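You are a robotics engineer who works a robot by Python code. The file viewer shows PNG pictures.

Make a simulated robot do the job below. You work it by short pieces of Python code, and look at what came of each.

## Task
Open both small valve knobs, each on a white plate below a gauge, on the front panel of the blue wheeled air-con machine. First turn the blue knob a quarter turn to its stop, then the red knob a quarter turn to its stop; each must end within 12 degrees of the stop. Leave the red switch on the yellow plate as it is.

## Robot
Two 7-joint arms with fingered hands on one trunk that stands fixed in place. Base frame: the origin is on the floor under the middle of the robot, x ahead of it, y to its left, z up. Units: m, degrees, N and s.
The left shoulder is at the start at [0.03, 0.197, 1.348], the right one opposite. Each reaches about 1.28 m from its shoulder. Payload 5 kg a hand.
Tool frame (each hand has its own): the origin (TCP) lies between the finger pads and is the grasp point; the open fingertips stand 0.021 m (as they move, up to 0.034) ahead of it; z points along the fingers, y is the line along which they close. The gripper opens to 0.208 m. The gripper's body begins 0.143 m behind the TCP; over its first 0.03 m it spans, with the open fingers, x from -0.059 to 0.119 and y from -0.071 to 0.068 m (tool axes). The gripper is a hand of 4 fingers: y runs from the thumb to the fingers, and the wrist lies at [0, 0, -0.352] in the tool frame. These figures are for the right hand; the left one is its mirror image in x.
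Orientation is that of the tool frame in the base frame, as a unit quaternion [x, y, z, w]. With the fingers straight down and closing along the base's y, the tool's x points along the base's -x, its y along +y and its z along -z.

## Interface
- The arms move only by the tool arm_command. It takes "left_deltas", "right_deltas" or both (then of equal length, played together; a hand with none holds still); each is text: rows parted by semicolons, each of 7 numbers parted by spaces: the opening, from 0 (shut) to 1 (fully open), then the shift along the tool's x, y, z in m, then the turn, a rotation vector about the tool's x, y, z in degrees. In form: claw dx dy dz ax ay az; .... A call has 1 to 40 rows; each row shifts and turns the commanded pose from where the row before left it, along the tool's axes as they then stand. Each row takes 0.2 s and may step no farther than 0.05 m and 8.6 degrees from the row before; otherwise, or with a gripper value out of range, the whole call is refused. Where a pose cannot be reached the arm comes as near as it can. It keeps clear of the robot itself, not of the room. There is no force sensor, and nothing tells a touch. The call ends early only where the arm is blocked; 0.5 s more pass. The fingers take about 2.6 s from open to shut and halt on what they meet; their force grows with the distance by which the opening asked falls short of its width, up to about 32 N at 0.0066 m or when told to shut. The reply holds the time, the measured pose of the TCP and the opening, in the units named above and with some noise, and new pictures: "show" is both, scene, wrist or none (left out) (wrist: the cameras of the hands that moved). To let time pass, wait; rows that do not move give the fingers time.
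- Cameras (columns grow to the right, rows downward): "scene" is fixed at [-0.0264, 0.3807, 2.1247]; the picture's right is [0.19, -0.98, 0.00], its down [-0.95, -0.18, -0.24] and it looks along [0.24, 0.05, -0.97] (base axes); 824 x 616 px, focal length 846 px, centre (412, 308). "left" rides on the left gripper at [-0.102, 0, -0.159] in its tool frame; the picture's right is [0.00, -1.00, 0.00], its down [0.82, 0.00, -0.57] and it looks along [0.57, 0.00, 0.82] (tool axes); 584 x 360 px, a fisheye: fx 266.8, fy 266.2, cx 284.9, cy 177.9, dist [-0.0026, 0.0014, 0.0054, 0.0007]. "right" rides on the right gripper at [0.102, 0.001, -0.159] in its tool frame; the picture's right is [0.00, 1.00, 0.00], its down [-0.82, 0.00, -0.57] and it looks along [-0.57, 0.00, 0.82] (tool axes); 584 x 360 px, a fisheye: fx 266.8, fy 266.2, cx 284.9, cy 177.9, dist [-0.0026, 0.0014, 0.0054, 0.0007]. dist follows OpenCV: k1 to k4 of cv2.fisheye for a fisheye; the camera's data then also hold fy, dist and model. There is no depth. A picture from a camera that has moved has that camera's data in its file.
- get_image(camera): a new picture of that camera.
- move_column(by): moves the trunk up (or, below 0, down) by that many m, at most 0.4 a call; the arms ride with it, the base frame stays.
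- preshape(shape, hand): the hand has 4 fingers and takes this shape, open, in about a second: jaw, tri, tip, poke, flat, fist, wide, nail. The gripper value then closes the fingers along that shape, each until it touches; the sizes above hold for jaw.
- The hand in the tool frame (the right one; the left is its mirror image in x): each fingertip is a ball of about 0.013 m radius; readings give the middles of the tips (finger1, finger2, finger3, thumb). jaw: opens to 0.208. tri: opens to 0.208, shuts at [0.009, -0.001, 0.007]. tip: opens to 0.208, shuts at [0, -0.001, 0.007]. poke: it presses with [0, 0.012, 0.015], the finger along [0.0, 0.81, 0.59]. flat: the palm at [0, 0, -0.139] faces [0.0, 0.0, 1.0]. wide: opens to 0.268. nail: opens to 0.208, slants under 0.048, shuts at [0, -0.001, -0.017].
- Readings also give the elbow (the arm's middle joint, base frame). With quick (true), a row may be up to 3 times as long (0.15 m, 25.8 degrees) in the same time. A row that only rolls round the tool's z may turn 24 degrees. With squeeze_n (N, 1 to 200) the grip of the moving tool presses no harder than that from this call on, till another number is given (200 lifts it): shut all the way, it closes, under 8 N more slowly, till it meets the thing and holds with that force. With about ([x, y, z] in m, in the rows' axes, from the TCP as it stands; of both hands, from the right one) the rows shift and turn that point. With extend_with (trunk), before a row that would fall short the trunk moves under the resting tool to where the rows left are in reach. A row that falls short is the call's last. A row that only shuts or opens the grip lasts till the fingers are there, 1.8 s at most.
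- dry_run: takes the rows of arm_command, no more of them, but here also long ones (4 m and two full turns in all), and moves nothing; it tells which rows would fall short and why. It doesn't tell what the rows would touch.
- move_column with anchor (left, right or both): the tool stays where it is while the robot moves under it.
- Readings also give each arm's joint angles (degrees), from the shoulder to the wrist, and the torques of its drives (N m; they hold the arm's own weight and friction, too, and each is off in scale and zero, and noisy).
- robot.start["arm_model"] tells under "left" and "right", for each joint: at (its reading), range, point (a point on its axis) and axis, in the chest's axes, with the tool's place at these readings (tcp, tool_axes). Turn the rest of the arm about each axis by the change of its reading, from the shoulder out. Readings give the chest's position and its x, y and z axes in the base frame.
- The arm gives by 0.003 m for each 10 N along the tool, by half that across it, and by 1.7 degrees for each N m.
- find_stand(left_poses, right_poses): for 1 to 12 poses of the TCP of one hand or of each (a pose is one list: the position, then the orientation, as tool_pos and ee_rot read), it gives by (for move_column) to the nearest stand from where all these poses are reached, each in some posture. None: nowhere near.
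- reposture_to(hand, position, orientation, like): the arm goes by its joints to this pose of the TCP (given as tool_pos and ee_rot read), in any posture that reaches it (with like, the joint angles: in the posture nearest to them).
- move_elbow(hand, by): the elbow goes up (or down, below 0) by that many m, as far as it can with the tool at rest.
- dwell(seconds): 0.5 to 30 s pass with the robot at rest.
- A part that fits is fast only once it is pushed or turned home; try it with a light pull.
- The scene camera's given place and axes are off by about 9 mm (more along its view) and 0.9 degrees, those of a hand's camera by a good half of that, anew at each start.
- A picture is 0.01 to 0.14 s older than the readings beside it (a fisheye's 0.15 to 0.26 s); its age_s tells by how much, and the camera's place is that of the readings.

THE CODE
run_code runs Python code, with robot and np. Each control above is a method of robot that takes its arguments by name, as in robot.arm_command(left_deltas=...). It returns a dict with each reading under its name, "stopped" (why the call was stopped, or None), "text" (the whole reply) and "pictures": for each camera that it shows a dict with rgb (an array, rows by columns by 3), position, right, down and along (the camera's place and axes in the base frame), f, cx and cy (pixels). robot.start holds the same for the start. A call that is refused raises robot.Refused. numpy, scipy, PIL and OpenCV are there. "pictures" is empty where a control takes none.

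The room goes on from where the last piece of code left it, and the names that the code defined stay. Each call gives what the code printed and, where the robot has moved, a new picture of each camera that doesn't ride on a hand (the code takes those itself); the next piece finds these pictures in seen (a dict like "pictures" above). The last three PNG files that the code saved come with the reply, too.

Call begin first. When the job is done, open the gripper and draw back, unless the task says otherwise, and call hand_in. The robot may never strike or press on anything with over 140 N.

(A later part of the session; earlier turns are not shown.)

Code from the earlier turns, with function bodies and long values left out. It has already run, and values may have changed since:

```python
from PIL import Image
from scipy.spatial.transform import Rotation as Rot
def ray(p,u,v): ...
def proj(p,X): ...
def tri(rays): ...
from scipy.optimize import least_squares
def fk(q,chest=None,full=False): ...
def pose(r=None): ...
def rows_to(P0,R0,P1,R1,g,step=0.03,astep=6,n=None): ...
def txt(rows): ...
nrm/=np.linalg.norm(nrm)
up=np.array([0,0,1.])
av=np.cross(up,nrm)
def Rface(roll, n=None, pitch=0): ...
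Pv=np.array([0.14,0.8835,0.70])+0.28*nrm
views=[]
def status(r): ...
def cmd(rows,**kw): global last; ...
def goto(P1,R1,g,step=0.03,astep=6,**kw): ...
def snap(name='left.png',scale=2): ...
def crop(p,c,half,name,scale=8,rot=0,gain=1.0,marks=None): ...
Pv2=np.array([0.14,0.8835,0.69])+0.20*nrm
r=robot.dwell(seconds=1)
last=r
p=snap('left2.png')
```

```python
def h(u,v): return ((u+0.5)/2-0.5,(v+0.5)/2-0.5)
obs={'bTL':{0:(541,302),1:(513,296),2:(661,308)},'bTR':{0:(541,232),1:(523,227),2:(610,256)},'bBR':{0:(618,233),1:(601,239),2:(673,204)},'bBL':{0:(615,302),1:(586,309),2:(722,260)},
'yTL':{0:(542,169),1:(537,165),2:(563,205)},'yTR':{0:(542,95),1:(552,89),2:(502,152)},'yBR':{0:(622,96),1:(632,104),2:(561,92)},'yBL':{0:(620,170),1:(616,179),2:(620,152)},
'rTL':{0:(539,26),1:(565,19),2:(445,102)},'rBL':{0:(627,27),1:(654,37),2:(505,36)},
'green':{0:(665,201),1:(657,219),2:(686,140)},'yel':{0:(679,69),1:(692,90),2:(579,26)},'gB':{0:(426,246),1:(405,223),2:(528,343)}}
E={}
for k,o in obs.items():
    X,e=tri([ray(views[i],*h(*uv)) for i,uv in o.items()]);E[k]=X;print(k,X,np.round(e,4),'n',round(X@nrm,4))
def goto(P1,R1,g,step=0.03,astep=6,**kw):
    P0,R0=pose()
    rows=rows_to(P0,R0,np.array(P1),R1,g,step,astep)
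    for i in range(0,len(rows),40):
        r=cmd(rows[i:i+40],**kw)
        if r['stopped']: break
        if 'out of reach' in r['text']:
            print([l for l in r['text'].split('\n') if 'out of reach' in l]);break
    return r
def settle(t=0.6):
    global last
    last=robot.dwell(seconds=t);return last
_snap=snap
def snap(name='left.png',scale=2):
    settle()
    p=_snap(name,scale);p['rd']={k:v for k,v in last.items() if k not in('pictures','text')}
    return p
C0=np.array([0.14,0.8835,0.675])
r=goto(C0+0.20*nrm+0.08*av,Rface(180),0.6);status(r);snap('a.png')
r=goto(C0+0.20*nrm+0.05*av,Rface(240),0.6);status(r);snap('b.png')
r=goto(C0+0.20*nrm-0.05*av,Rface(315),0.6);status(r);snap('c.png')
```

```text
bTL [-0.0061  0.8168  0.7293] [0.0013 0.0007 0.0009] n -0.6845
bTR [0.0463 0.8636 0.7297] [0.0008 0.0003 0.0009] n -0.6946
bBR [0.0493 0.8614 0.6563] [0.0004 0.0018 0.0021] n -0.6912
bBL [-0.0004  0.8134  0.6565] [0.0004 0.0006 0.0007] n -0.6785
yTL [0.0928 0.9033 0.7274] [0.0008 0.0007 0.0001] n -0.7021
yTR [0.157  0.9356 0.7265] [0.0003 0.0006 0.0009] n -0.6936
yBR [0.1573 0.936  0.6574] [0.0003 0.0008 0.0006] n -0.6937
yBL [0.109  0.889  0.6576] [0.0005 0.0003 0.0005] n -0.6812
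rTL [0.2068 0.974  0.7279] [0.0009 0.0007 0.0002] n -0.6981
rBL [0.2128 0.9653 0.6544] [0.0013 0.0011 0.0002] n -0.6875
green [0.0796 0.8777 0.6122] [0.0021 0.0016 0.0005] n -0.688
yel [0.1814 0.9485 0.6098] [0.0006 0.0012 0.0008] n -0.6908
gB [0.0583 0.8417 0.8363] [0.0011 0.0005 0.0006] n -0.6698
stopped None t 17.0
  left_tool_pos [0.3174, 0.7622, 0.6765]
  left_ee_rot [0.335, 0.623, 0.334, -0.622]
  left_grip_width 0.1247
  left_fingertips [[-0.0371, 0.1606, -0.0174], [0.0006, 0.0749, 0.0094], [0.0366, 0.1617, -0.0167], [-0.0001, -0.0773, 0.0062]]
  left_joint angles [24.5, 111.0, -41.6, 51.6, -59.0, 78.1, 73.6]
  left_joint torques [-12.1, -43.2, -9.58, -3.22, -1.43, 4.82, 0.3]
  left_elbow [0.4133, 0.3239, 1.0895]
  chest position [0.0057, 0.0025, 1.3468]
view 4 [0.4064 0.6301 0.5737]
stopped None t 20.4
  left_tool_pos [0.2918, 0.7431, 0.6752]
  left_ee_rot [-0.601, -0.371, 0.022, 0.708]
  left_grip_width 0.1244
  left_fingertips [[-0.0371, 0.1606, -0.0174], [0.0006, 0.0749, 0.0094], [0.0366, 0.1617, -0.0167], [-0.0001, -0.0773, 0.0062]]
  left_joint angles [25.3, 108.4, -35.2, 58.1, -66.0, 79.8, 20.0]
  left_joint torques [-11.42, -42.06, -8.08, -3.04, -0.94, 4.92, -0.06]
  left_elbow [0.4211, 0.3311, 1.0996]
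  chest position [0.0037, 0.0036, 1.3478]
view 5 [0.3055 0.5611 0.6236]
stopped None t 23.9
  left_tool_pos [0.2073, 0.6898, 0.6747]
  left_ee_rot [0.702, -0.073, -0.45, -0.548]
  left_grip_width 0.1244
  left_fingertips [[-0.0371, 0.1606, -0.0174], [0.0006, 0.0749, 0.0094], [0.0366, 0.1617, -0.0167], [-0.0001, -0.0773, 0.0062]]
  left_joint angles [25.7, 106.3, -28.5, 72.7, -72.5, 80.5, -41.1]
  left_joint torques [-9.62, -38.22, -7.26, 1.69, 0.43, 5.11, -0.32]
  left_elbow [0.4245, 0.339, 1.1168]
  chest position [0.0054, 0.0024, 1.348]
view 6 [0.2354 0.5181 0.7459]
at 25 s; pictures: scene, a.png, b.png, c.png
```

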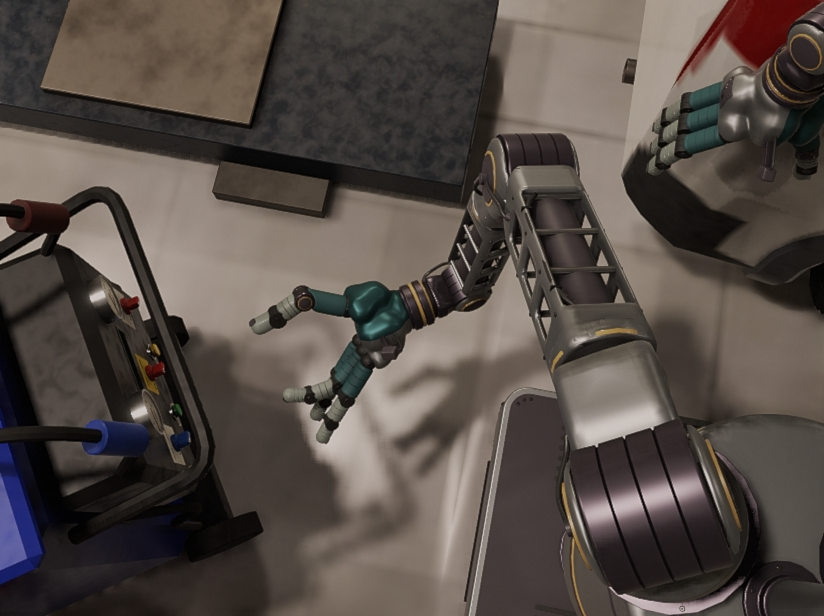

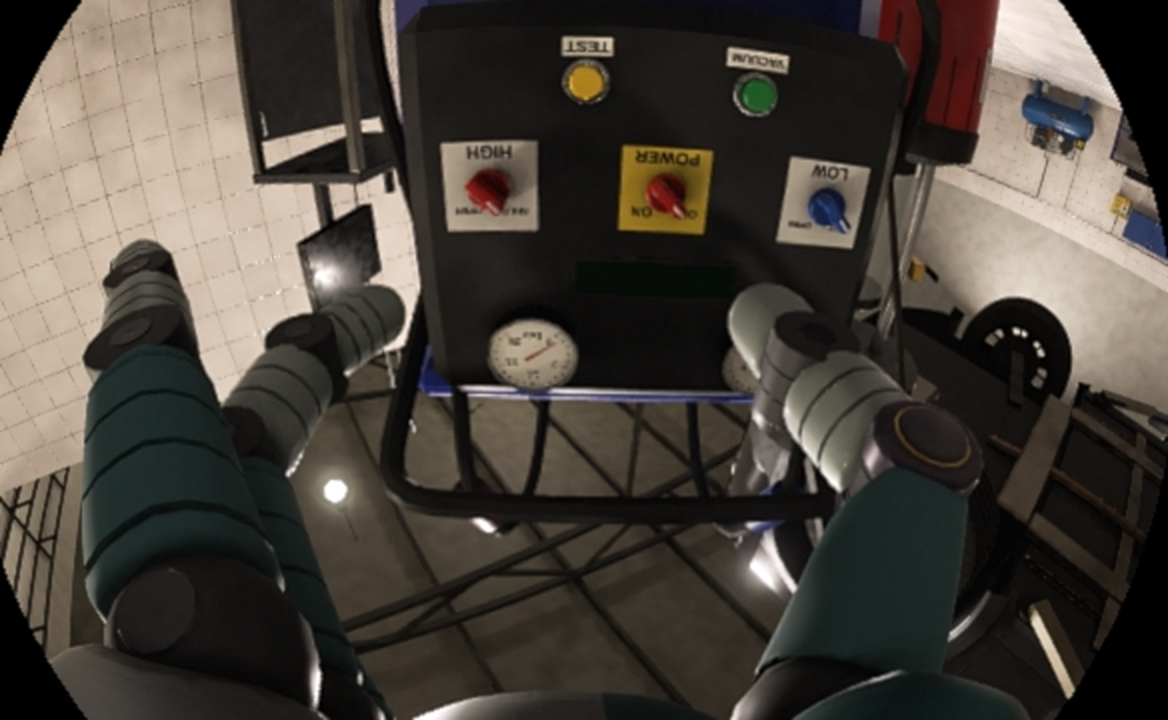

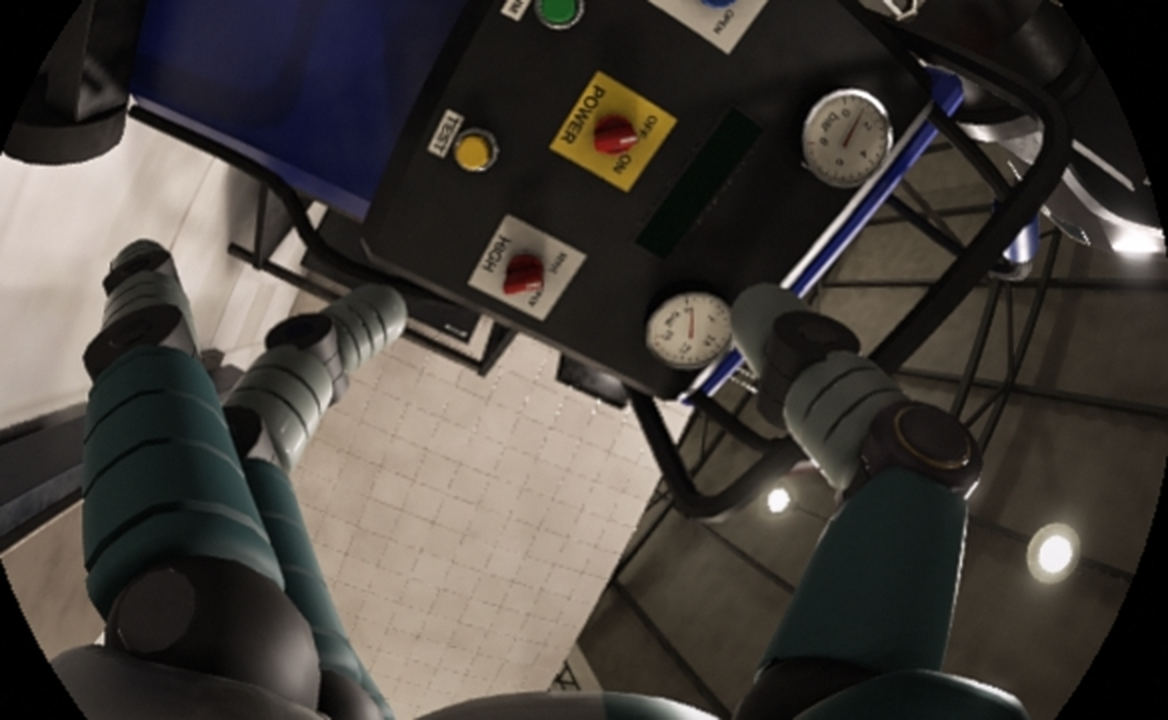

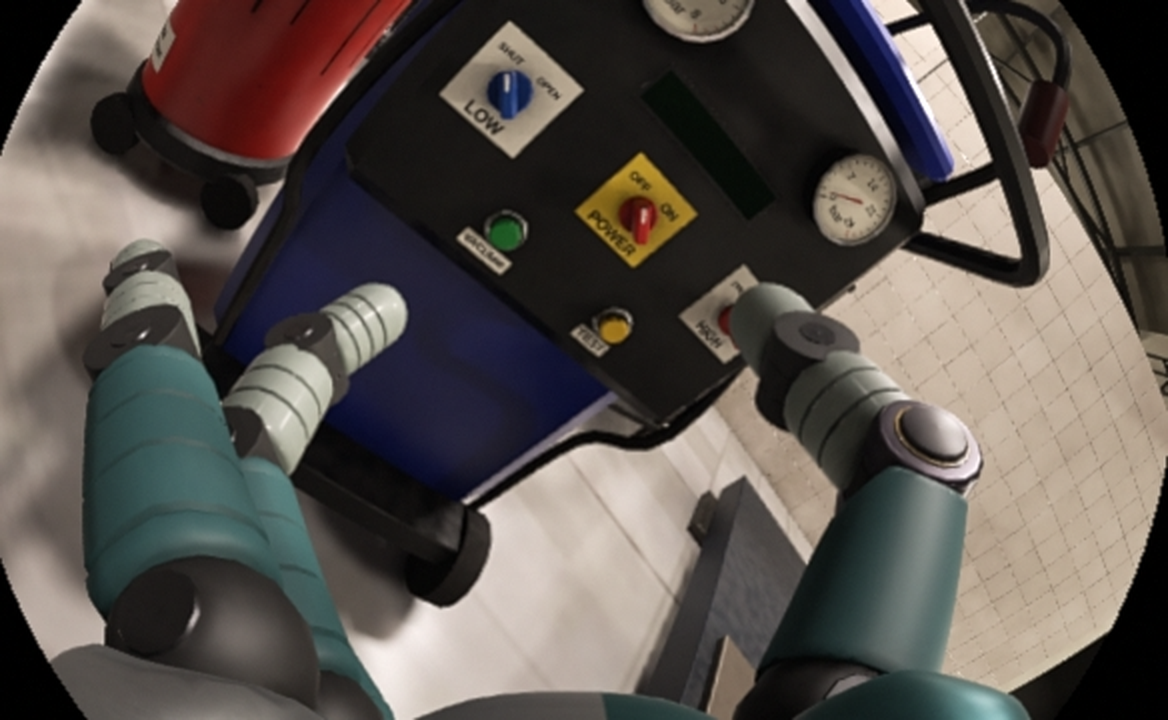

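```python
B0=np.array([0.023,0.838,0.69])
r=goto(B0+0.13*nrm,Rface(315),0.6);status(r);snap('a.png')
r=goto(B0+0.13*nrm,Rface(360),0.6);status(r);snap('b.png')
r=goto(B0+0.13*nrm,Rface(405),0.6);status(r);snap('c.png')
print([l for l in r['text'].split('\n') if 'allow' in l])
```

```text
stopped None t 26.0
  left_tool_pos [0.0955, 0.7294, 0.691]
  left_ee_rot [0.703, -0.075, -0.446, -0.548]
  left_grip_width 0.1244
  left_fingertips [[-0.0371, 0.1606, -0.0174], [0.0006, 0.0749, 0.0094], [0.0366, 0.1617, -0.0167], [-0.0001, -0.0773, 0.0062]]
  left_joint angles [28.9, 105.1, -33.7, 84.7, -78.1, 72.3, -29.4]
  left_joint torques [-8.01, -35.16, -9.33, 6.35, 1.4, 4.86, -0.26]
  left_elbow [0.4142, 0.3704, 1.1143]
  chest position [0.0048, 0.0014, 1.3444]
view 7 [0.1236 0.5552 0.7643]
stopped None t 28.7
  left_tool_pos [0.0942, 0.7302, 0.688]
  left_ee_rot [0.623, -0.334, -0.623, -0.334]
  left_grip_width 0.1244
  left_fingertips [[-0.0371, 0.1606, -0.0174], [0.0006, 0.0749, 0.0094], [0.0366, 0.1617, -0.0167], [-0.0001, -0.0773, 0.0062]]
  left_joint angles [31.2, 104.2, -31.6, 83.8, -80.1, 74.7, -74.5]
  left_joint torques [-7.75, -36.09, -9.05, 5.82, 1.48, 4.9, -0.31]
  left_elbow [0.4075, 0.3855, 1.1169]
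  chest position [0.005, 0.0015, 1.3446]
view 8 [0.1819 0.5956 0.7918]
stopped None t 31.2
  left_tool_pos [0.0949, 0.7286, 0.6908]
  left_ee_rot [-0.446, 0.549, 0.704, 0.07]
  left_grip_width 0.1244
  left_fingertips [[-0.0371, 0.1606, -0.0174], [0.0006, 0.0749, 0.0094], [0.0366, 0.1617, -0.0167], [-0.0001, -0.0773, 0.0062]]
  left_joint angles [32.6, 103.3, -30.0, 84.0, -82.0, 76.5, -119.2]
  left_joint torques [-8.1, -36.25, -8.45, 5.45, 1.41, 4.82, -0.28]
  left_elbow [0.405, 0.3936, 1.1184]
  chest position [0.0056, 0.0025, 1.3461]
view 9 [0.2419 0.634  0.7629]
["left joints allow a turn about the tool's z of: [50.0, -300.0]"]
at 32 s; pictures: scene, a.png, b.png, c.png
```

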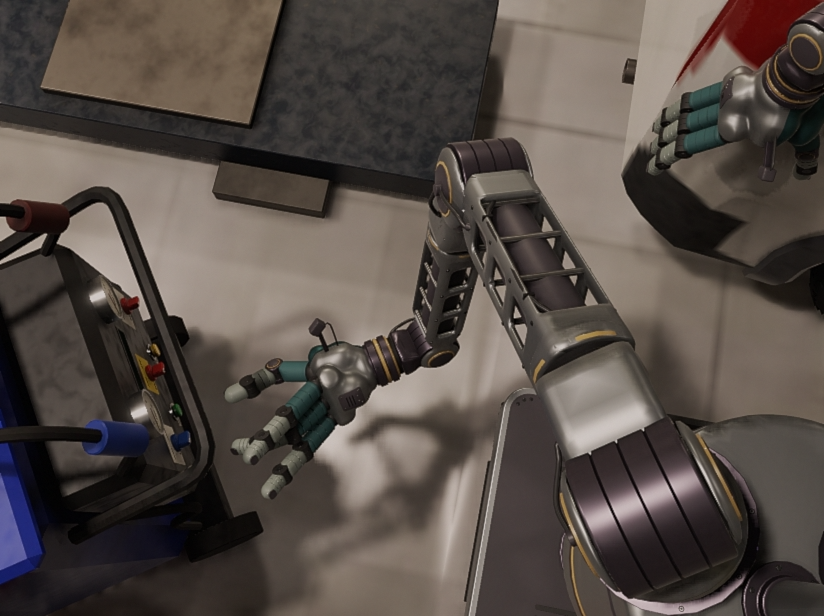

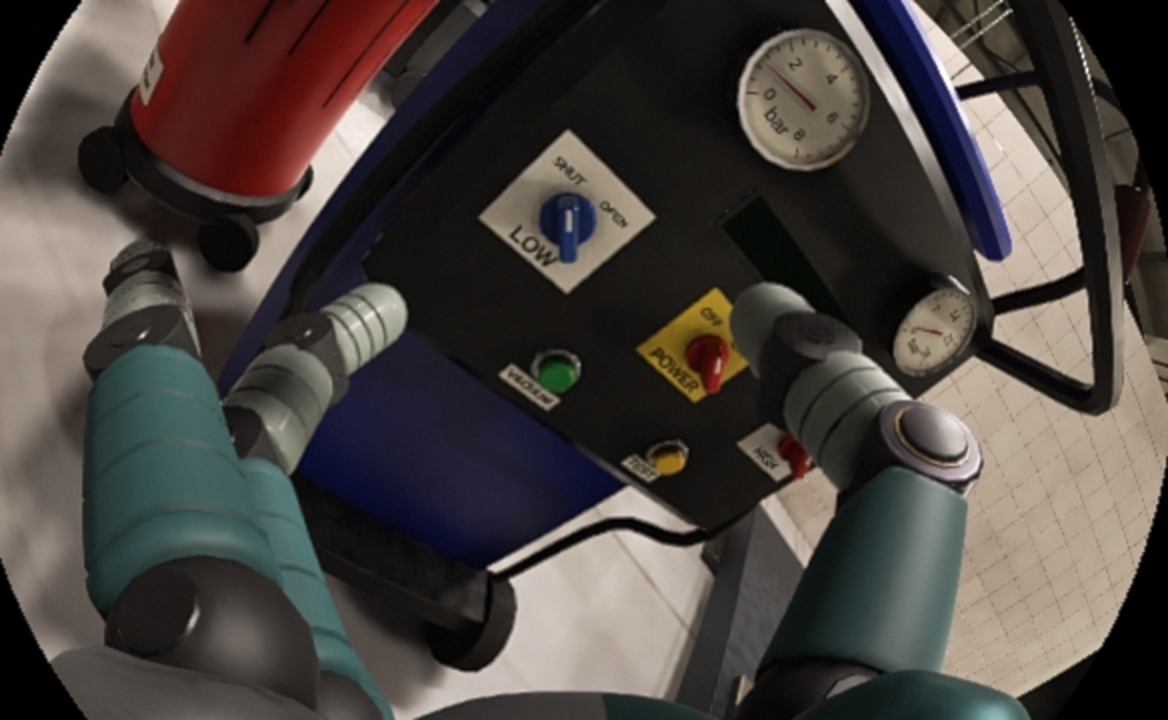

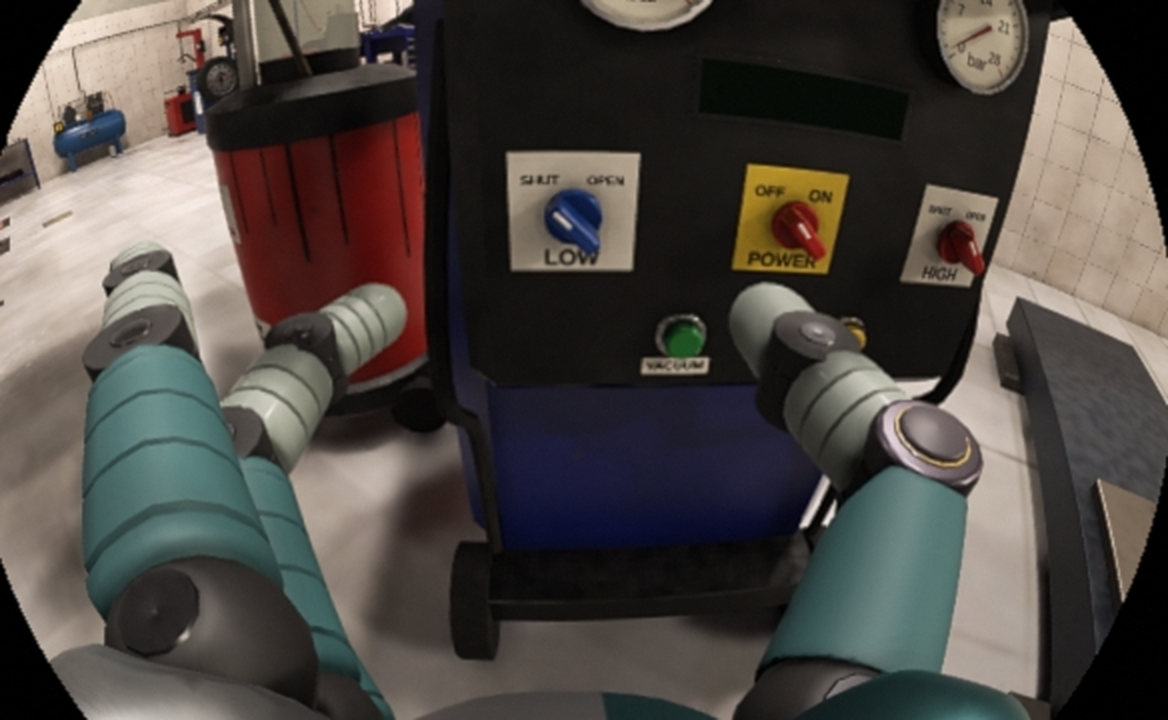

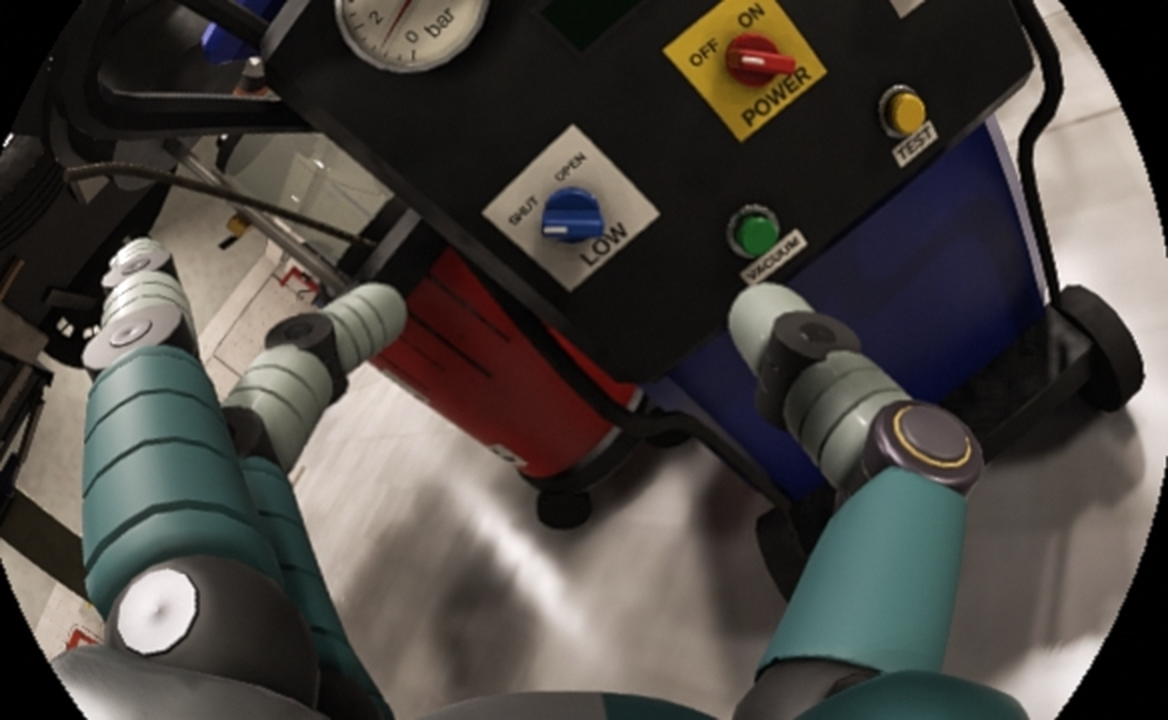

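```python
from scipy.ndimage import map_coordinates, gaussian_filter
def camadj(p,c):
    Rc=np.column_stack([p['right'],p['down'],p['along']])
    U,_,Vt=np.linalg.svd(Rc);Rc=U@Vt
    R2=Rc@Rot.from_rotvec(c[:3]).as_matrix()
    q=dict(p);q['position']=p['position']+Rc@c[3:6];q['right'],q['down'],q['along']=R2.T
    return q
def projN(p,X):
    d=np.atleast_2d(X)-p['position']
    x,y,z=d@p['right'],d@p['down'],d@p['along']
    r=np.hypot(x,y); th=np.arctan2(r,z); k=p['dist']
    td=th*(1+k[0]*th**2+k[1]*th**4+k[2]*th**6+k[3]*th**8)
    return np.column_stack([p['cx']+p['f']*td*x/r,p['cy']+p['fy']*td*y/r])
# params: O(3) = yellow plate centre, yaw, tilt, roll, sB,zB,sR,zR,w,h, cam(6)
def panel(x):
    Rp=Rot.from_euler('ZXY',[x[3],x[4],x[5]]).as_matrix()
    return x[:3],Rp[:,0],Rp[:,2],-Rp[:,1]   # O, right, up, outward normal
def pc(x,pl):
    O,a,u,n=panel(x)
    return {'y':O,'b':O+x[6]*a+x[7]*u,'r':O+x[8]*a+x[9]*u}[pl]
cs={'TL':(-1,1),'TR':(1,1),'BR':(1,-1),'BL':(-1,-1)}
def corner(x,k):
    O,a,u,n=panel(x);sx,sy=cs[k[1:]]
    return pc(x,k[0])+sx*x[10]/2*a+sy*x[11]/2*u
obs2={k:dict(v) for k,v in obs.items() if k[1:] in cs}
def add(i,**kw):
    for k,v in kw.items(): obs2.setdefault(k,{})[i]=v
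add(4,bTL=(853,249),bTR=(777,241),bBR=(790,156),bBL=(869,166),yTL=(705,234),yTR=(618,230),yBR=(622,144),yBL=(713,149),rTL=(538,231),rTR=(446,231),rBR=(440,142),rBL=(538,140))
add(5,yTL=(677,121),yTR=(627,193),yBR=(549,148),yBL=(599,70),rTL=(586,255),rTR=(542,321),rBR=(468,284),rBL=(508,214))
add(6,bTL=(511,20),bTR=(583,90),bBR=(513,158),bBL=(440,92),yTL=(640,152),yTR=(697,213),yBR=(634,268),yBL=(575,211))
add(7,bTL=(568,128),bTR=(656,217),bBR=(567,294),bBL=(479,217))
add(8,bTL=(506,152),bTR=(641,153),bBR=(633,270),bBL=(511,270),yTL=(747,164),yTR=(849,175),yBR=(828,274),yBL=(732,269),rTL=(927,184),rTR=(998,197),rBL=(900,282))
add(9,bTL=(482,213),bTR=(573,124),bBR=(661,213),bBL=(571,291))
x0=np.array([0.13,0.91,0.692,np.radians(33.5),0,0,-0.13,0,0.13,0,0.07,0.07,0,0,0,0,0,0])
def res(x):
    out=[]
    for k,o in obs2.items():
        X=corner(x,k)
        for i,uv in o.items(): out+=list(projN(camadj(views[i],x[12:]),X)[0]-np.array(h(*uv)))
    return np.r_[out,x[12:15]/0.01*0.4,x[15:18]/0.004*0.4]
sol=least_squares(res,x0,loss='soft_l1');xf=sol.x
print(xf,np.degrees(xf[3:6]),np.degrees(xf[12:15]),np.std(sol.fun))
for pl in 'byr': print(pl,pc(xf,pl))
print(panel(xf))
```

```text
[ 0.1351  0.9067  0.69    0.6152  0.0036  0.0029 -0.1302  0.0004  0.1301
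 -0.0003  0.0699  0.0697 -0.0044  0.0071  0.0023 -0.0014 -0.0001  0.0005] [35.2509  0.2068  0.1668] [-0.2524  0.4062  0.1333] 0.8503497794432223
b [0.0288 0.8316 0.6908]
y [0.1351 0.9067 0.69  ]
r [0.2414 0.9818 0.6893]
(array([0.1351, 0.9067, 0.69  ]), array([ 0.8166,  0.5772, -0.0029]), array([ 0.0045, -0.0013,  1.    ]), array([ 0.5772, -0.8166, -0.0036]))
at 32 s; pictures: none, as the robot has not moved
```

```python
def edgepts(p,q,x,pl,search=3.0):
    g=gaussian_filter(p['rgb'].astype(float)[:,:,:2].mean(2),0.5)
    out=[]
    names=['TL','TR','BR','BL']
    cen=projN(q,pc(x,pl))[0]
    for j in range(4):
        A=corner(x,pl+names[j]);B=corner(x,pl+names[(j+1)%4])
        for t in np.linspace(0.1,0.9,9):
            X=A+t*(B-A);uv=projN(q,X)[0];tg=projN(q,X+0.01*(B-A))[0]-uv;tg/=np.linalg.norm(tg)
            nn=np.array([tg[1],-tg[0]])
            if nn@(uv-cen)<0: nn=-nn
            if not(5<uv[0]<578 and 5<uv[1]<354): continue
            ss=np.arange(-search,search+.01,0.1)
            pr=map_coordinates(g,[uv[1]+ss*nn[1],uv[0]+ss*nn[0]],order=1)
            hi=pr[:12].max();lo=pr[-6:].mean()
            if hi-lo<40 or lo>50: continue
            mid=(hi+lo)/2
            idx=np.where((pr[:-1]>=mid)&(pr[1:]<mid))[0]
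            if len(idx)!=1: continue
            i=idx[0];s0=ss[i]+0.1*(pr[i]-mid)/(pr[i]-pr[i+1])
            out.append((pl,j,t,uv+s0*nn,nn))
    return out
names=['TL','TR','BR','BL']
def eres(q,x,ep):
    Cn={pl:np.array([corner(x,pl+k) for k in names]) for pl in set(e[0] for e in ep)}
    X=np.array([Cn[e[0]][e[1]]*(1-e[2])+Cn[e[0]][(e[1]+1)%4]*e[2] for e in ep])
    return ((projN(q,X)-np.array([e[3] for e in ep]))*np.array([e[4] for e in ep])).sum(1)
def fitview(p,x,plates='byr',sig=(0.006,0.0015)):
    q0=camadj(p,x[12:18]);c=np.zeros(6)
    for it,sr in enumerate([5,3,2.5]):
        q=camadj(q0,c)
        ep=sum([edgepts(p,q,x,pl,sr) for pl in plates],[])
        so=least_squares(lambda c:np.r_[eres(camadj(q0,c),x,ep)/0.25,c[:3]/sig[0],c[3:]/sig[1]],c,loss='soft_l1',x_scale=0.001)
        c=so.x
    return camadj(q0,c),c,ep,np.std(so.fun[:-6])*0.25
def bundle(ids,x):
    F={i:fitview(views[i],x) for i in ids}
    z0=np.r_[x,np.concatenate([F[i][1] for i in ids])]
    def rr(z):
        x=z[:18];o=[x[12:15]/0.01,x[15:18]/0.004]
        for j,i in enumerate(ids):
            c=z[18+6*j:24+6*j]
            o+=[eres(camadj(camadj(views[i],x[12:18]),c),x,F[i][2])/0.35,c[:3]/0.003,c[3:]/0.0007]
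        return np.concatenate(o)
    so=least_squares(rr,z0,loss='soft_l1',x_scale=0.001,max_nfev=25)
    for j,i in enumerate(ids): print(i,len(F[i][2]),round(F[i][3],2),np.degrees(so.x[18+6*j:21+6*j]).round(2),(so.x[21+6*j:24+6*j]*1000).round(1))
    return so.x[:18]
xf=bundle([0,1,2,4,5,6,7,8,9],xf)
print(xf,np.degrees(xf[3:6]),np.degrees(xf[12:15]))
for pl in 'byr': print(pl,pc(xf,pl))
ims=[]
for i in [7,8,9]:
    q=fitview(views[i],xf)[0]
    crop(views[i],projN(q,pc(xf,'b'))[0],30,'k%d.png'%i,14,gain=1.5,marks=projN(q,pc(xf,'b')+np.outer([0,0.01,0.02,0.03,0.04],panel(xf)[3])))
```

```text
0 84 0.51 [-0.11 -0.1  -0.07] [-0.2  2.2 -0.6]
1 84 0.53 [-0.19 -0.1  -0.34] [-0.4  1.7 -0.1]
2 99 0.64 [ 0.02 -0.23  0.61] [-0.4 -0.2 -0.2]
4 108 0.65 [0.18 0.31 0.6 ] [ 1.  -1.2  2. ]
5 85 0.57 [ 0.55  0.12 -0.04] [-0.4  0.7 -0.7]
6 94 0.58 [-0.09  0.04  0.09] [-1.7 -1.  -0.1]
7 79 0.58 [-0.14  0.07 -0.01] [0.4 0.  2.1]
8 106 0.74 [-0.02 -0.62 -0.51] [ 6.2 -0.2  0.6]
9 64 0.46 [0.65 0.56 0.02] [ 0.1 -0.1 -0.5]
[ 0.1415  0.893   0.6896  0.6333  0.0241 -0.0032 -0.1248  0.0001  0.1249
 -0.0009  0.0666  0.067   0.0186  0.0211  0.0002 -0.0042  0.0132  0.0047] [36.2848  1.3837 -0.182 ] [1.0652 1.2111 0.012 ]
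b [0.0409 0.8191 0.6893]
y [0.1415 0.893  0.6896]
r [0.2422 0.9669 0.6891]
k7.png origin 253 78 scale 14
k8.png origin 256 76 scale 14
k9.png origin 256 75 scale 14
at 32 s; pictures: k7.png, k8.png, k9.png
```

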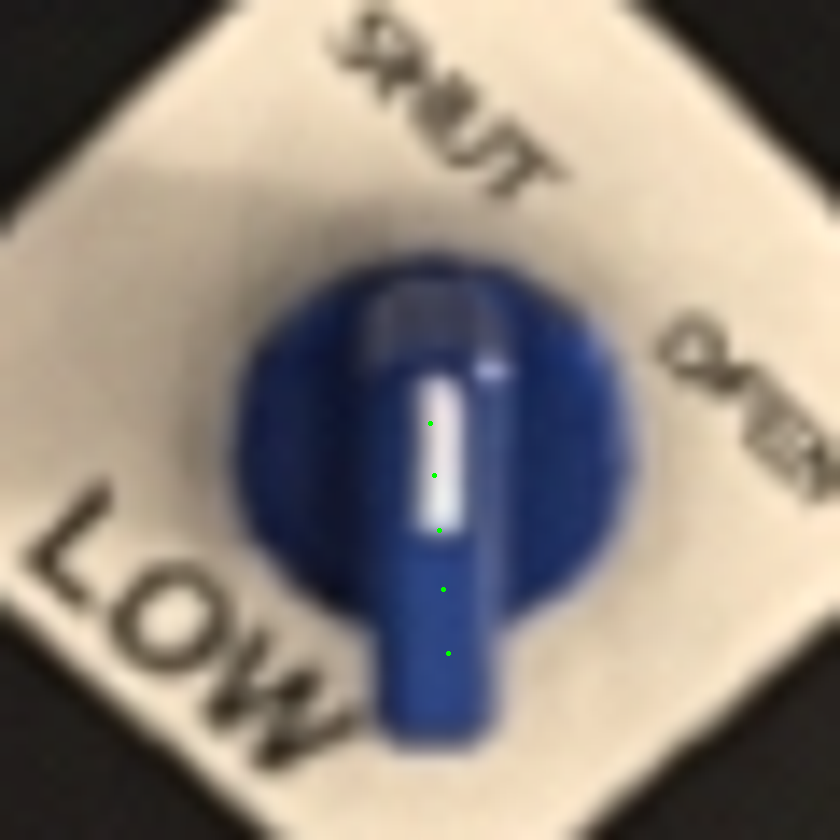

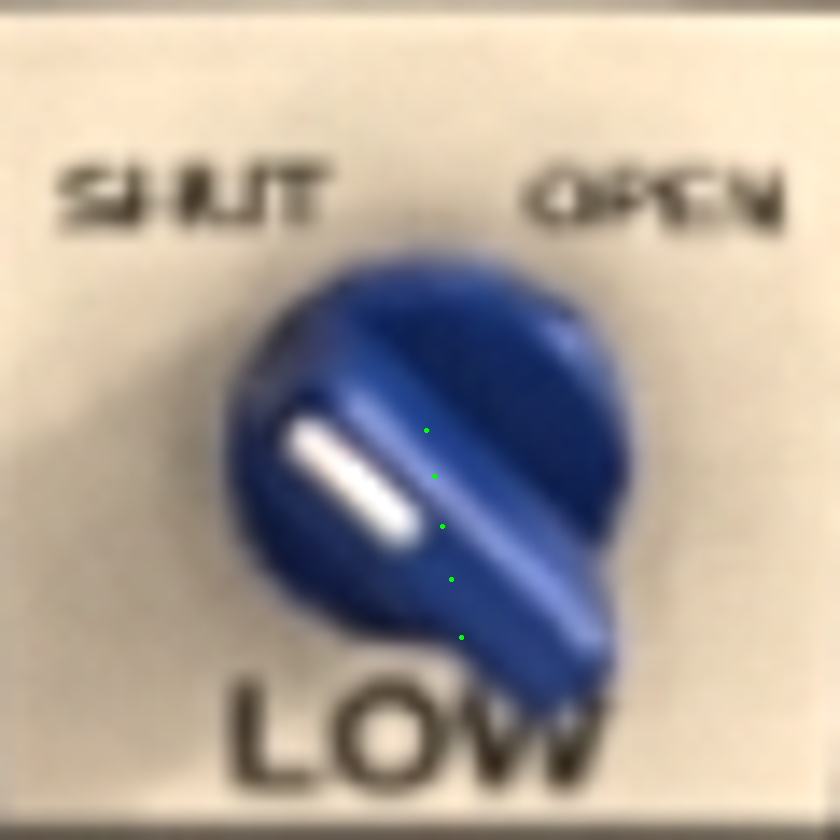

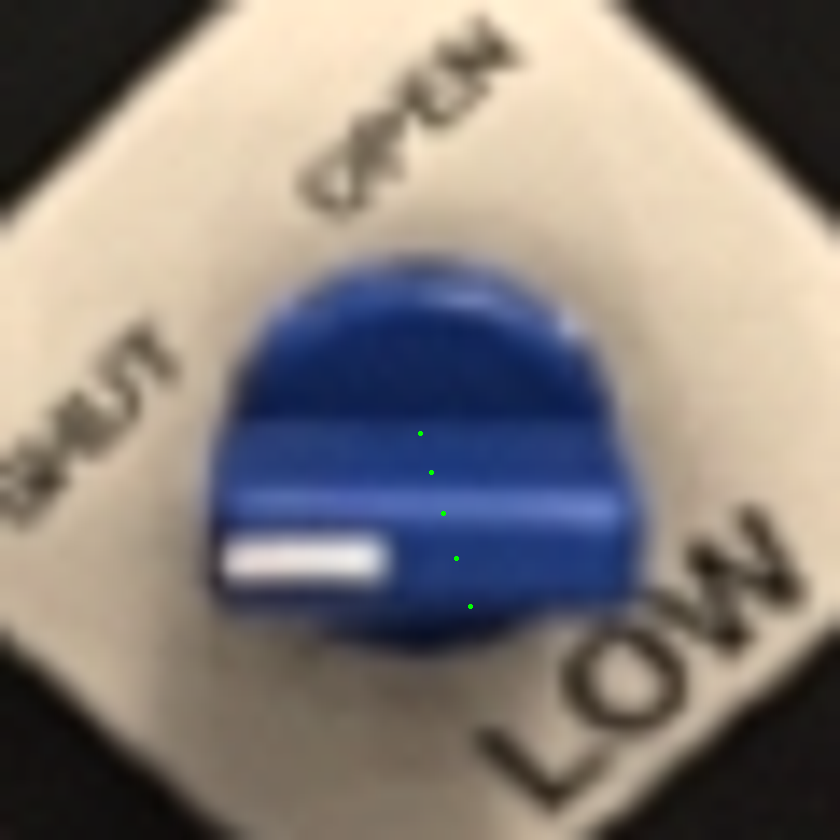

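```python
xc=sol.x.copy()
for i in [4,6,8,9]:
    q,c,ep,sd=fitview(views[i],xc,sig=(0.02,0.01))
    e=eres(q,xc,ep)
    print(i,np.degrees(c[:3]).round(2),(c[3:]*1000).round(1),round(sd,2))
    for pl in 'byr':
        print('   ',pl,[ (round(float(np.mean([e[k] for k,a in enumerate(ep) if a[0]==pl and a[1]==j])),2),round(float(np.std([e[k] for k,a in enumerate(ep) if a[0]==pl and a[1]==j])),2)) if any(a[0]==pl and a[1]==j for a in ep) else None for j in range(4)])
for i,p in enumerate(views):
    if 'left_tool_pos' in p['rd']:
        P,R=pose(p['rd']);Pf,Rf=fk(p['rd']['left_joint angles'],p['rd'])
        Rc=np.column_stack([p['right'],p['down'],p['along']])
        print(i,R.T@(p['position']-P),(R.T@Rc)[:,2],(R.T@Rc)[:,0],'fk',Pf-P,np.degrees(Rot.from_matrix(R.T@Rf).as_rotvec()).round(2))
```

```text
4 [1.67 0.39 0.25] [-2.  10.5  4.3] 0.65
    b [(-0.32, 0.06), (-0.55, 0.12), (-0.31, 0.08), (-0.37, 0.16)]
    y [(0.93, 0.12), (0.73, 0.09), (1.2, 0.06), (1.18, 0.06)]
    r [(-0.16, 0.04), (-0.23, 0.08), (-0.19, 0.12), (-0.33, 0.06)]
6 [-1.27  1.37  0.35] [-9.1 -8.9 -1.3] 0.54
    b [(-0.11, 0.06), (0.01, 0.09), (-0.14, 0.13), (-0.06, 0.1)]
    y [(0.68, 0.08), (1.01, 0.09), (1.25, 0.08), (0.33, 0.08)]
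    r [(-1.06, 0.05), None, (-0.13, 0.13), (0.14, 0.1)]
8 [ 0.62  0.36 -0.  ] [-1.6  2.6  3.9] 0.74
    b [(-0.1, 0.04), (-0.12, 0.05), (-0.11, 0.08), (-0.12, 0.07)]
    y [(1.34, 0.07), (1.29, 0.05), (1.33, 0.07), (0.61, 0.06)]
    r [(-0.44, 0.06), (-0.91, 0.02), (-0.46, 0.07), (-0.31, 0.05)]
9 [2.29 2.75 1.11] [-15.1   9.5   7.9] 0.43
    b [(-0.13, 0.06), (0.62, 0.22), (-0.22, 0.22), (0.13, 0.14)]
    y [(1.31, 0.05), (0.12, 0.18), (0.22, 0.23), (0.44, 0.23)]
    r [None, None, None, None]
4 [-0.1029  0.0009 -0.1592] [ 0.5738 -0.0013  0.819 ] [-0.0041 -1.0001  0.0013] fk [-0.0019 -0.0015  0.0034] [-0.06 -0.01 -0.21]
5 [-0.1026 -0.     -0.1594] [ 0.57   -0.0022  0.8217] [-0.0014 -1.0001 -0.0017] fk [-0.0038  0.      0.0067] [ 0.07  0.06 -0.1 ]
6 [-0.1018  0.0008 -0.1581] [ 0.5704 -0.004   0.8214] [-0.0044 -1.     -0.0018] fk [-0.0019 -0.0016  0.0037] [ 0.07  0.11 -0.33]
7 [-0.1027  0.0001 -0.1609] [ 0.5712 -0.0031  0.8207] [-0.0054 -1.      0.0001] fk [-0.0028 -0.0036  0.0037] [-0.02 -0.1  -0.3 ]
8 [-0.1034  0.0014 -0.1611] [ 0.5716 -0.0044  0.8206] [-0.0058 -1.     -0.0014] fk [-0.003  -0.0037  0.0042] [-0.   -0.09 -0.33]
9 [-0.1005  0.0012 -0.1599] [ 0.5712 -0.0037  0.8208] [-0.0047 -1.     -0.0012] fk [-0.0022 -0.0017  0.0037] [ 0.04 -0.04 -0.27]
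at 32 s; pictures: none, as the robot has not moved
```

```python
def corner(x,k):
    O,a,u,n=panel(x);sx,sy=cs[k[1:]]
    w,hh=(x[18],x[19]) if k[0]=='y' else (x[10],x[11])
    return pc(x,k[0])+sx*w/2*a+sy*hh/2*u
def bundle(ids,x):
    F={i:fitview(views[i],x) for i in ids}
    N=len(x)
    z0=np.r_[x,np.zeros(6*len(ids))]
    def rr(z):
        x=z[:N];o=[x[12:15]/0.008,x[15:18]/0.003]
        for j,i in enumerate(ids):
            c=z[N+6*j:N+6+6*j]
            e=eres(camadj(camadj(views[i],x[12:18]),c),x,F[i][2])/0.4
            o+=[np.sign(e)*np.sqrt(2*(np.sqrt(1+e*e)-1)),c[:3]/0.002,c[3:]/0.0008]
        return np.concatenate(o)
    so=least_squares(rr,z0,x_scale=0.001,max_nfev=25)
    for j,i in enumerate(ids): print(i,len(F[i][2]),round(F[i][3],2),np.degrees(so.x[N+6*j:N+3+6*j]).round(2),(so.x[N+3+6*j:N+6+6*j]*1000).round(1))
    return so.x[:N]
xf=np.r_[xc,0.068,0.068]
xf=bundle([0,1,2,4,5,6,7,8,9],xf)
xf=bundle([0,1,2,4,5,6,7,8,9],xf)
print(xf,np.degrees(xf[3:6]),np.degrees(xf[12:15]))
for pl in 'byr': print(pl,pc(xf,pl))
def cr(org,sc,x,y): return (org[0]+x/sc-0.5,org[1]+y/sc-0.5)
Q={i:fitview(views[i],xf)[0] for i in [7,8,9]}
org={7:(253,78),8:(256,76),9:(256,75)}
O,a,u,n=panel(xf);Mp=np.array([a,u,n])
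for nm,o in {'mark_out':{7:(438,376),8:(290,428),9:(222,560)},'mark_in':{7:(440,532),8:(415,535),9:(388,560)},'tail':{7:(437,748),8:(575,700),9:(640,560)}}.items():
    X,e=tri([ray(Q[i],*cr(org[i],14,*o[i])) for i in o]);print(nm,Mp@(X-pc(xf,'b')),np.round(e,4))
```

```text
0 84 0.32 [-0.    0.04  0.04] [0.4 0.2 0. ]
1 85 0.36 [-0.02  0.02 -0.02] [0.1 0.  0.8]
2 99 0.4 [ 0.05 -0.04 -0.02] [-0.4 -0.3 -0.3]
4 108 0.4 [0.01 0.03 0.07] [ 0.6 -0.2 -0. ]
5 84 0.34 [-0.09  0.06 -0.05] [0.  0.6 0.3]
6 95 0.38 [-0.07  0.05  0.01] [-0.1  0.6 -1.3]
7 79 0.4 [ 0.06 -0.03 -0.06] [-0.3 -0.2  0.5]
8 106 0.46 [-0.03 -0.1  -0.02] [ 0.  -0.   0.2]
9 65 0.3 [ 0.09 -0.02  0.05] [-0.2 -0.8 -0.1]
0 84 0.09 [-0.    0.05  0.04] [0.4 0.1 0.1]
1 85 0.09 [-0.02  0.03 -0.02] [0.1 0.  0.8]
2 99 0.09 [ 0.05 -0.03 -0.03] [-0.4 -0.3 -0.3]
4 108 0.07 [0.01 0.03 0.06] [ 0.5 -0.1 -0.1]
5 84 0.06 [-0.1   0.06 -0.05] [0.  0.6 0.4]
6 95 0.09 [-0.07  0.05  0.02] [-0.   0.7 -1.3]
7 79 0.19 [ 0.06 -0.04 -0.06] [-0.3 -0.1  0.4]
8 106 0.07 [-0.03 -0.1  -0.01] [-0.1 -0.   0.1]
9 66 0.08 [ 0.08 -0.02  0.05] [-0.2 -0.8 -0.1]
[ 0.1353  0.9067  0.6901  0.6097  0.0038  0.0021 -0.1299  0.0001  0.1297
 -0.0001  0.0712  0.0713 -0.0034  0.003  -0.0027  0.0014  0.0005  0.0005
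  0.0667  0.0668] [34.9352  0.2167  0.1191] [-0.1937  0.1734 -0.1521]
b [0.0288 0.8323 0.6904]
y [0.1353 0.9067 0.6901]
r [0.2417 0.981  0.6898]
mark_out [-0.0104  0.0106  0.0289] [0.0001 0.0001 0.0001]
mark_in [-0.0017  0.0024  0.0294] [0.0001 0.0002 0.0001]
tail [ 0.0108 -0.0107  0.0286] [0.0003 0.0004 0.0002]
at 32 s; pictures: none, as the robot has not moved
```

```python
def onh(q,uv,pl,hh):
    o,d=ray(q,*uv);c=pc(xf,pl)+hh*n
    X=o+d*((c-o)@n)/(d@n);return Mp@(X-pc(xf,pl))
for hh in [0,0.006,0.008,0.010,0.012]:
    print(hh,[round(float(np.hypot(*onh(Q[i],cr(org[i],14,*uv),'b',hh)[:2])),4) for i,uv in [(7,(232,455)),(7,(635,455)),(9,(425,255)),(9,(425,652)),(9,(425,305)),(9,(420,420))]])
print('thick',onh(Q[7],cr(org[7],14,377,690),'b',0.027),onh(Q[7],cr(org[7],14,497,690),'b',0.027))
nrm=n.copy();nrm[2]=0;nrm/=np.linalg.norm(nrm);av=np.cross(up,nrm)
KB=pc(xf,'b');KR=pc(xf,'r')
PIN=np.array([0,-0.0012,0])
def kpose(K,hh,roll):
    R=Rface(roll);return K+hh*nrm-R@PIN,R
r=goto(*kpose(KB,0.12,360),0.2);r=goto(*kpose(KB,0.075,315),0.2);settle();r=goto(*kpose(KB,0.075,315),0.2);status(r)
p=snap()
def where(p,pl):
    q,c,ep,sd=fitview(p,xf,sig=(0.003,0.003))
    # tool pose implied by the picture: camera -> tool with the fitted mount
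    P,R=pose(p['rd'])
    q0=camadj(p,xf[12:18])
    Rc0=np.column_stack([q0['right'],q0['down'],q0['along']]);Rc=np.column_stack([q['right'],q['down'],q['along']])
    dR=Rc@Rc0.T;Pv=q['position']+dR@(P-q0['position']);Rv=dR@R
    print('fit sd',round(sd,2),len(ep),'| plate centre in tool (readings)',R.T@(pc(xf,pl)-P),'(picture)',Rv.T@(pc(xf,pl)-Pv))
    return q
q=where(p,'b')
```

```text
0 [0.016, 0.0167, 0.0151, 0.0187, 0.011, 0.0014]
0.006 [0.0155, 0.0161, 0.0168, 0.0163, 0.0128, 0.0033]
0.008 [0.0155, 0.0159, 0.0174, 0.0155, 0.0134, 0.004]
0.01 [0.0154, 0.0158, 0.0179, 0.0147, 0.014, 0.0047]
0.012 [0.0154, 0.0158, 0.0185, 0.0139, 0.0146, 0.0053]
thick [ 0.0049 -0.0108  0.027 ] [ 0.0113 -0.0044  0.027 ]
stopped None t 36.9
  left_tool_pos [0.0709, 0.7712, 0.6888]
  left_ee_rot [0.704, -0.06, -0.455, -0.541]
  left_grip_width 0.0407
  left_fingertips [[-0.0365, 0.1631, -0.0204], [-0.0005, 0.033, 0.0091], [0.0369, 0.1637, -0.0193], [-0.0004, -0.0358, 0.0056]]
  left_joint angles [33.4, 104.5, -35.9, 81.3, -79.1, 70.7, -31.7]
  left_joint torques [-6.58, -35.78, -10.3, 5.3, 1.12, 4.87, -0.32]
  left_elbow [0.3955, 0.3973, 1.1104]
  chest position [0.0052, 0.0018, 1.3457]
view 10 [0.104  0.5983 0.76  ]
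fit sd 0.1 55 | plate centre in tool (readings) [-0.0006 -0.0017  0.0741] (picture) [-0.0003 -0.0016  0.0754]
at 38 s; pictures: scene, left.png
```

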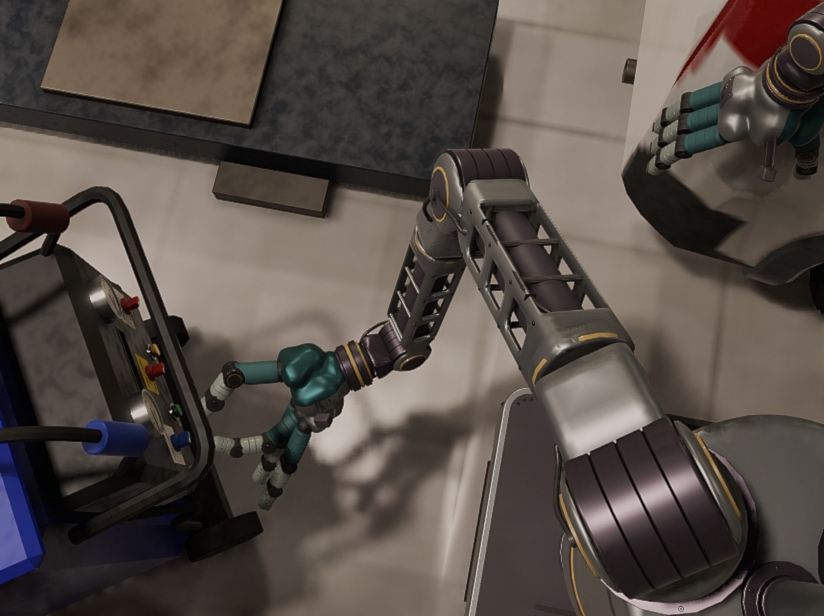

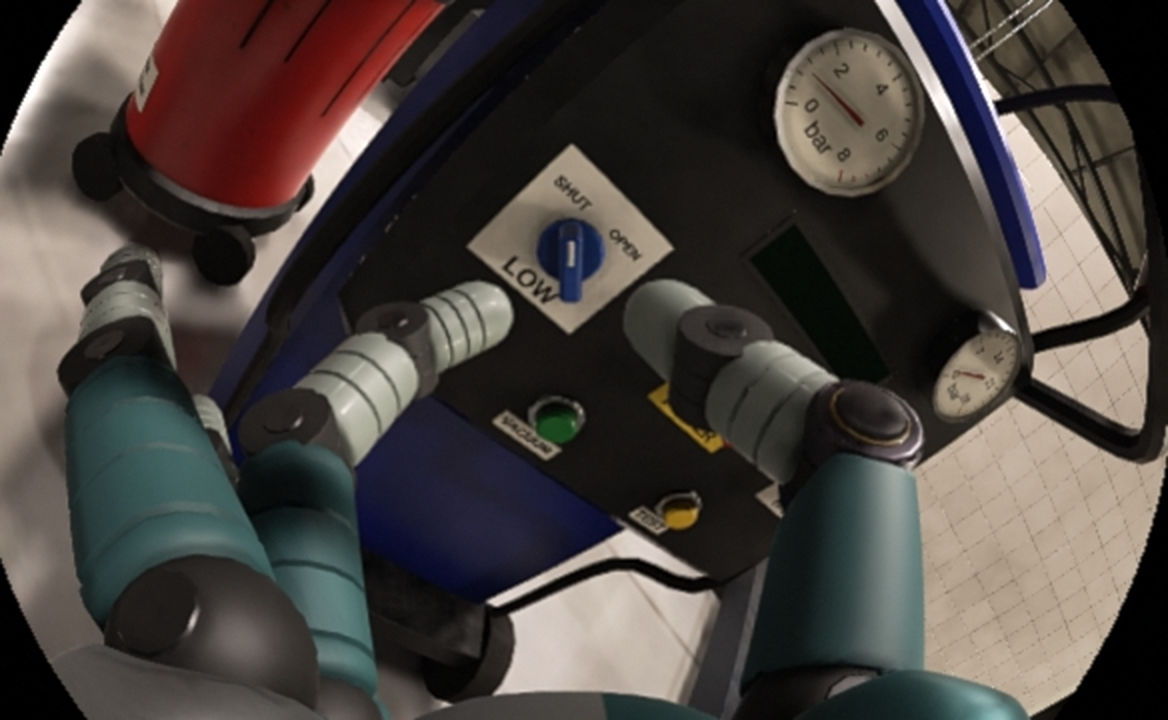

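```python
r=cmd([[0.2,-0.0001,-0.0001,0.011,0,0,0]]*4)
p=snap();status(last);q=where(p,'b')
P,R=pose()
for k in [1,3]: print('tip in plate frame',Mp@(P+R@np.array(last['left_fingertips'][k])-KB))
print(robot.dry_run(left_deltas=txt([[0.0,0,0,0,0,0,5]]*20))['text'])
```

```text
view 11 [0.0782 0.6339 0.7613]
stopped None t 39.4
  left_tool_pos [0.0455, 0.8057, 0.6894]
  left_ee_rot [0.704, -0.06, -0.455, -0.541]
  left_grip_width 0.0407
  left_fingertips [[-0.0365, 0.1631, -0.0204], [-0.0005, 0.033, 0.0091], [0.0369, 0.1637, -0.0193], [-0.0004, -0.0358, 0.0056]]
  left_joint angles [36.3, 104.6, -38.8, 80.1, -81.0, 68.2, -31.5]
  left_joint torques [-6.25, -36.64, -11.26, 5.21, 1.15, 4.89, -0.33]
  left_elbow [0.3806, 0.4173, 1.1039]
  chest position [0.005, 0.002, 1.3457]
fit sd 0.26 42 | plate centre in tool (readings) [ 0.0005 -0.0019  0.0314] (picture) [ 0.0008 -0.0023  0.0321]
tip in plate frame [-0.0252 -0.024   0.0225]
tip in plate frame [0.0234 0.0247 0.0256]
every row is in reach
left fingertips at the last pose, as now bent (base frame): [[0.006, 0.754, 0.844], [0.026, 0.803, 0.716], [-0.044, 0.72, 0.802], [0.061, 0.823, 0.659]]
at 39 s; pictures: scene, left.png
```

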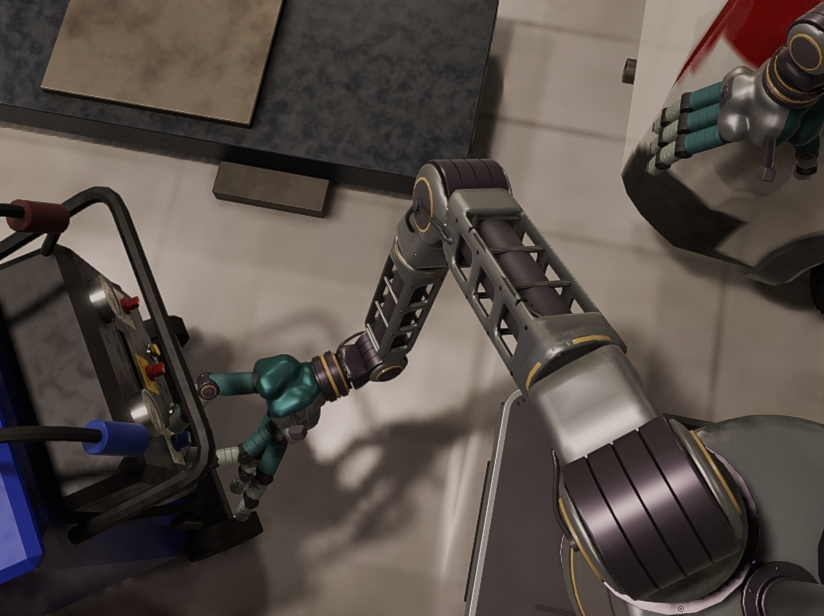

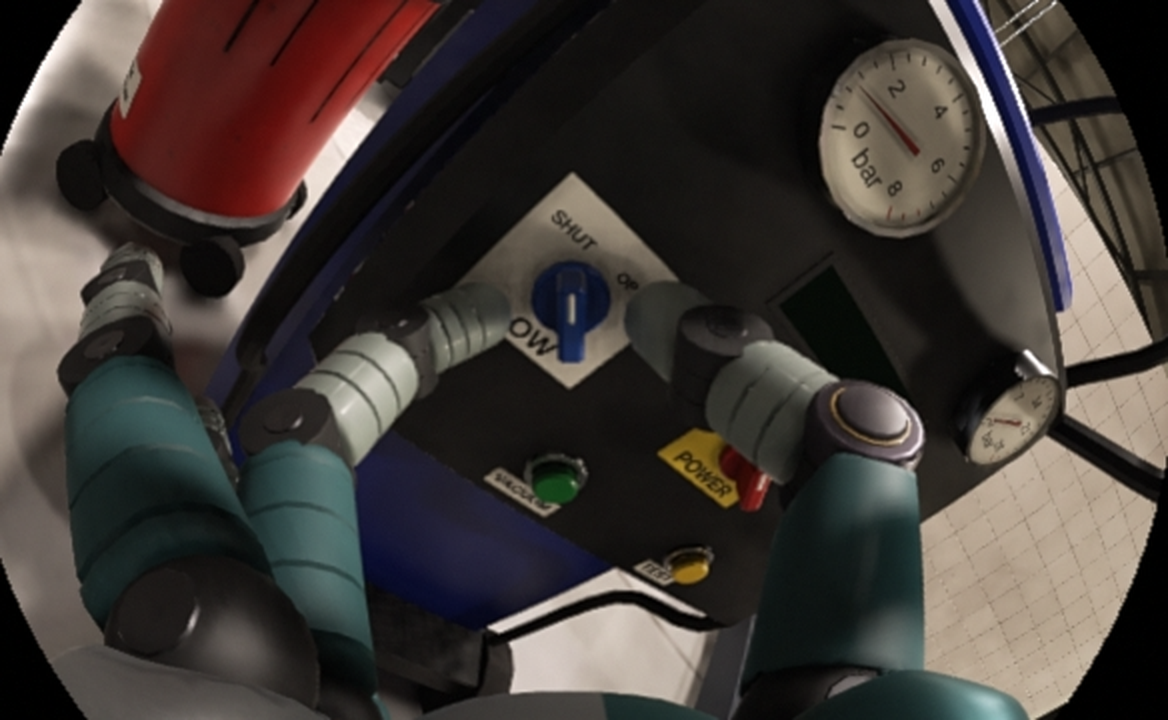

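```python
r=cmd([[0.2,0.0005,-0.0008,0.0012,0,0,0]])
r=cmd([[0.08,0,0,0,0,0,0]],squeeze_n=18)
r=cmd([[0.0,0,0,0,0,0,0],[0.0,0,0,0,0,0,0]],squeeze_n=18)
p=snap();status(last)
P,R=pose()
for k in [1,3]: print('tip in plate frame',Mp@(P+R@np.array(last['left_fingertips'][k])-KB))
crop(p,(285,155),50,'k.png',8,gain=1.6)
```

```text
view 12 [0.0805 0.6336 0.7598]
stopped None t 42.9
  left_tool_pos [0.0461, 0.8056, 0.6885]
  left_ee_rot [0.706, -0.06, -0.455, -0.539]
  left_grip_width 0.0169
  left_fingertips [[-0.0368, 0.1296, 0.0026], [0.0001, 0.0169, 0.0067], [0.0372, 0.1294, 0.0041], [0.0004, -0.0202, 0.0043]]
  left_joint angles [36.4, 104.4, -38.6, 80.1, -80.9, 68.0, -31.8]
  left_joint torques [-6.25, -39.88, -14.42, 5.12, 0.53, 6.1, -0.3]
  left_elbow [0.3806, 0.419, 1.1046]
  chest position [0.005, 0.0019, 1.3457]
tip in plate frame [-0.013  -0.0139  0.0253]
tip in plate frame [0.0134 0.0122 0.0273]
k.png origin 235 105 scale 8
at 43 s; pictures: scene, left.png, k.png
```

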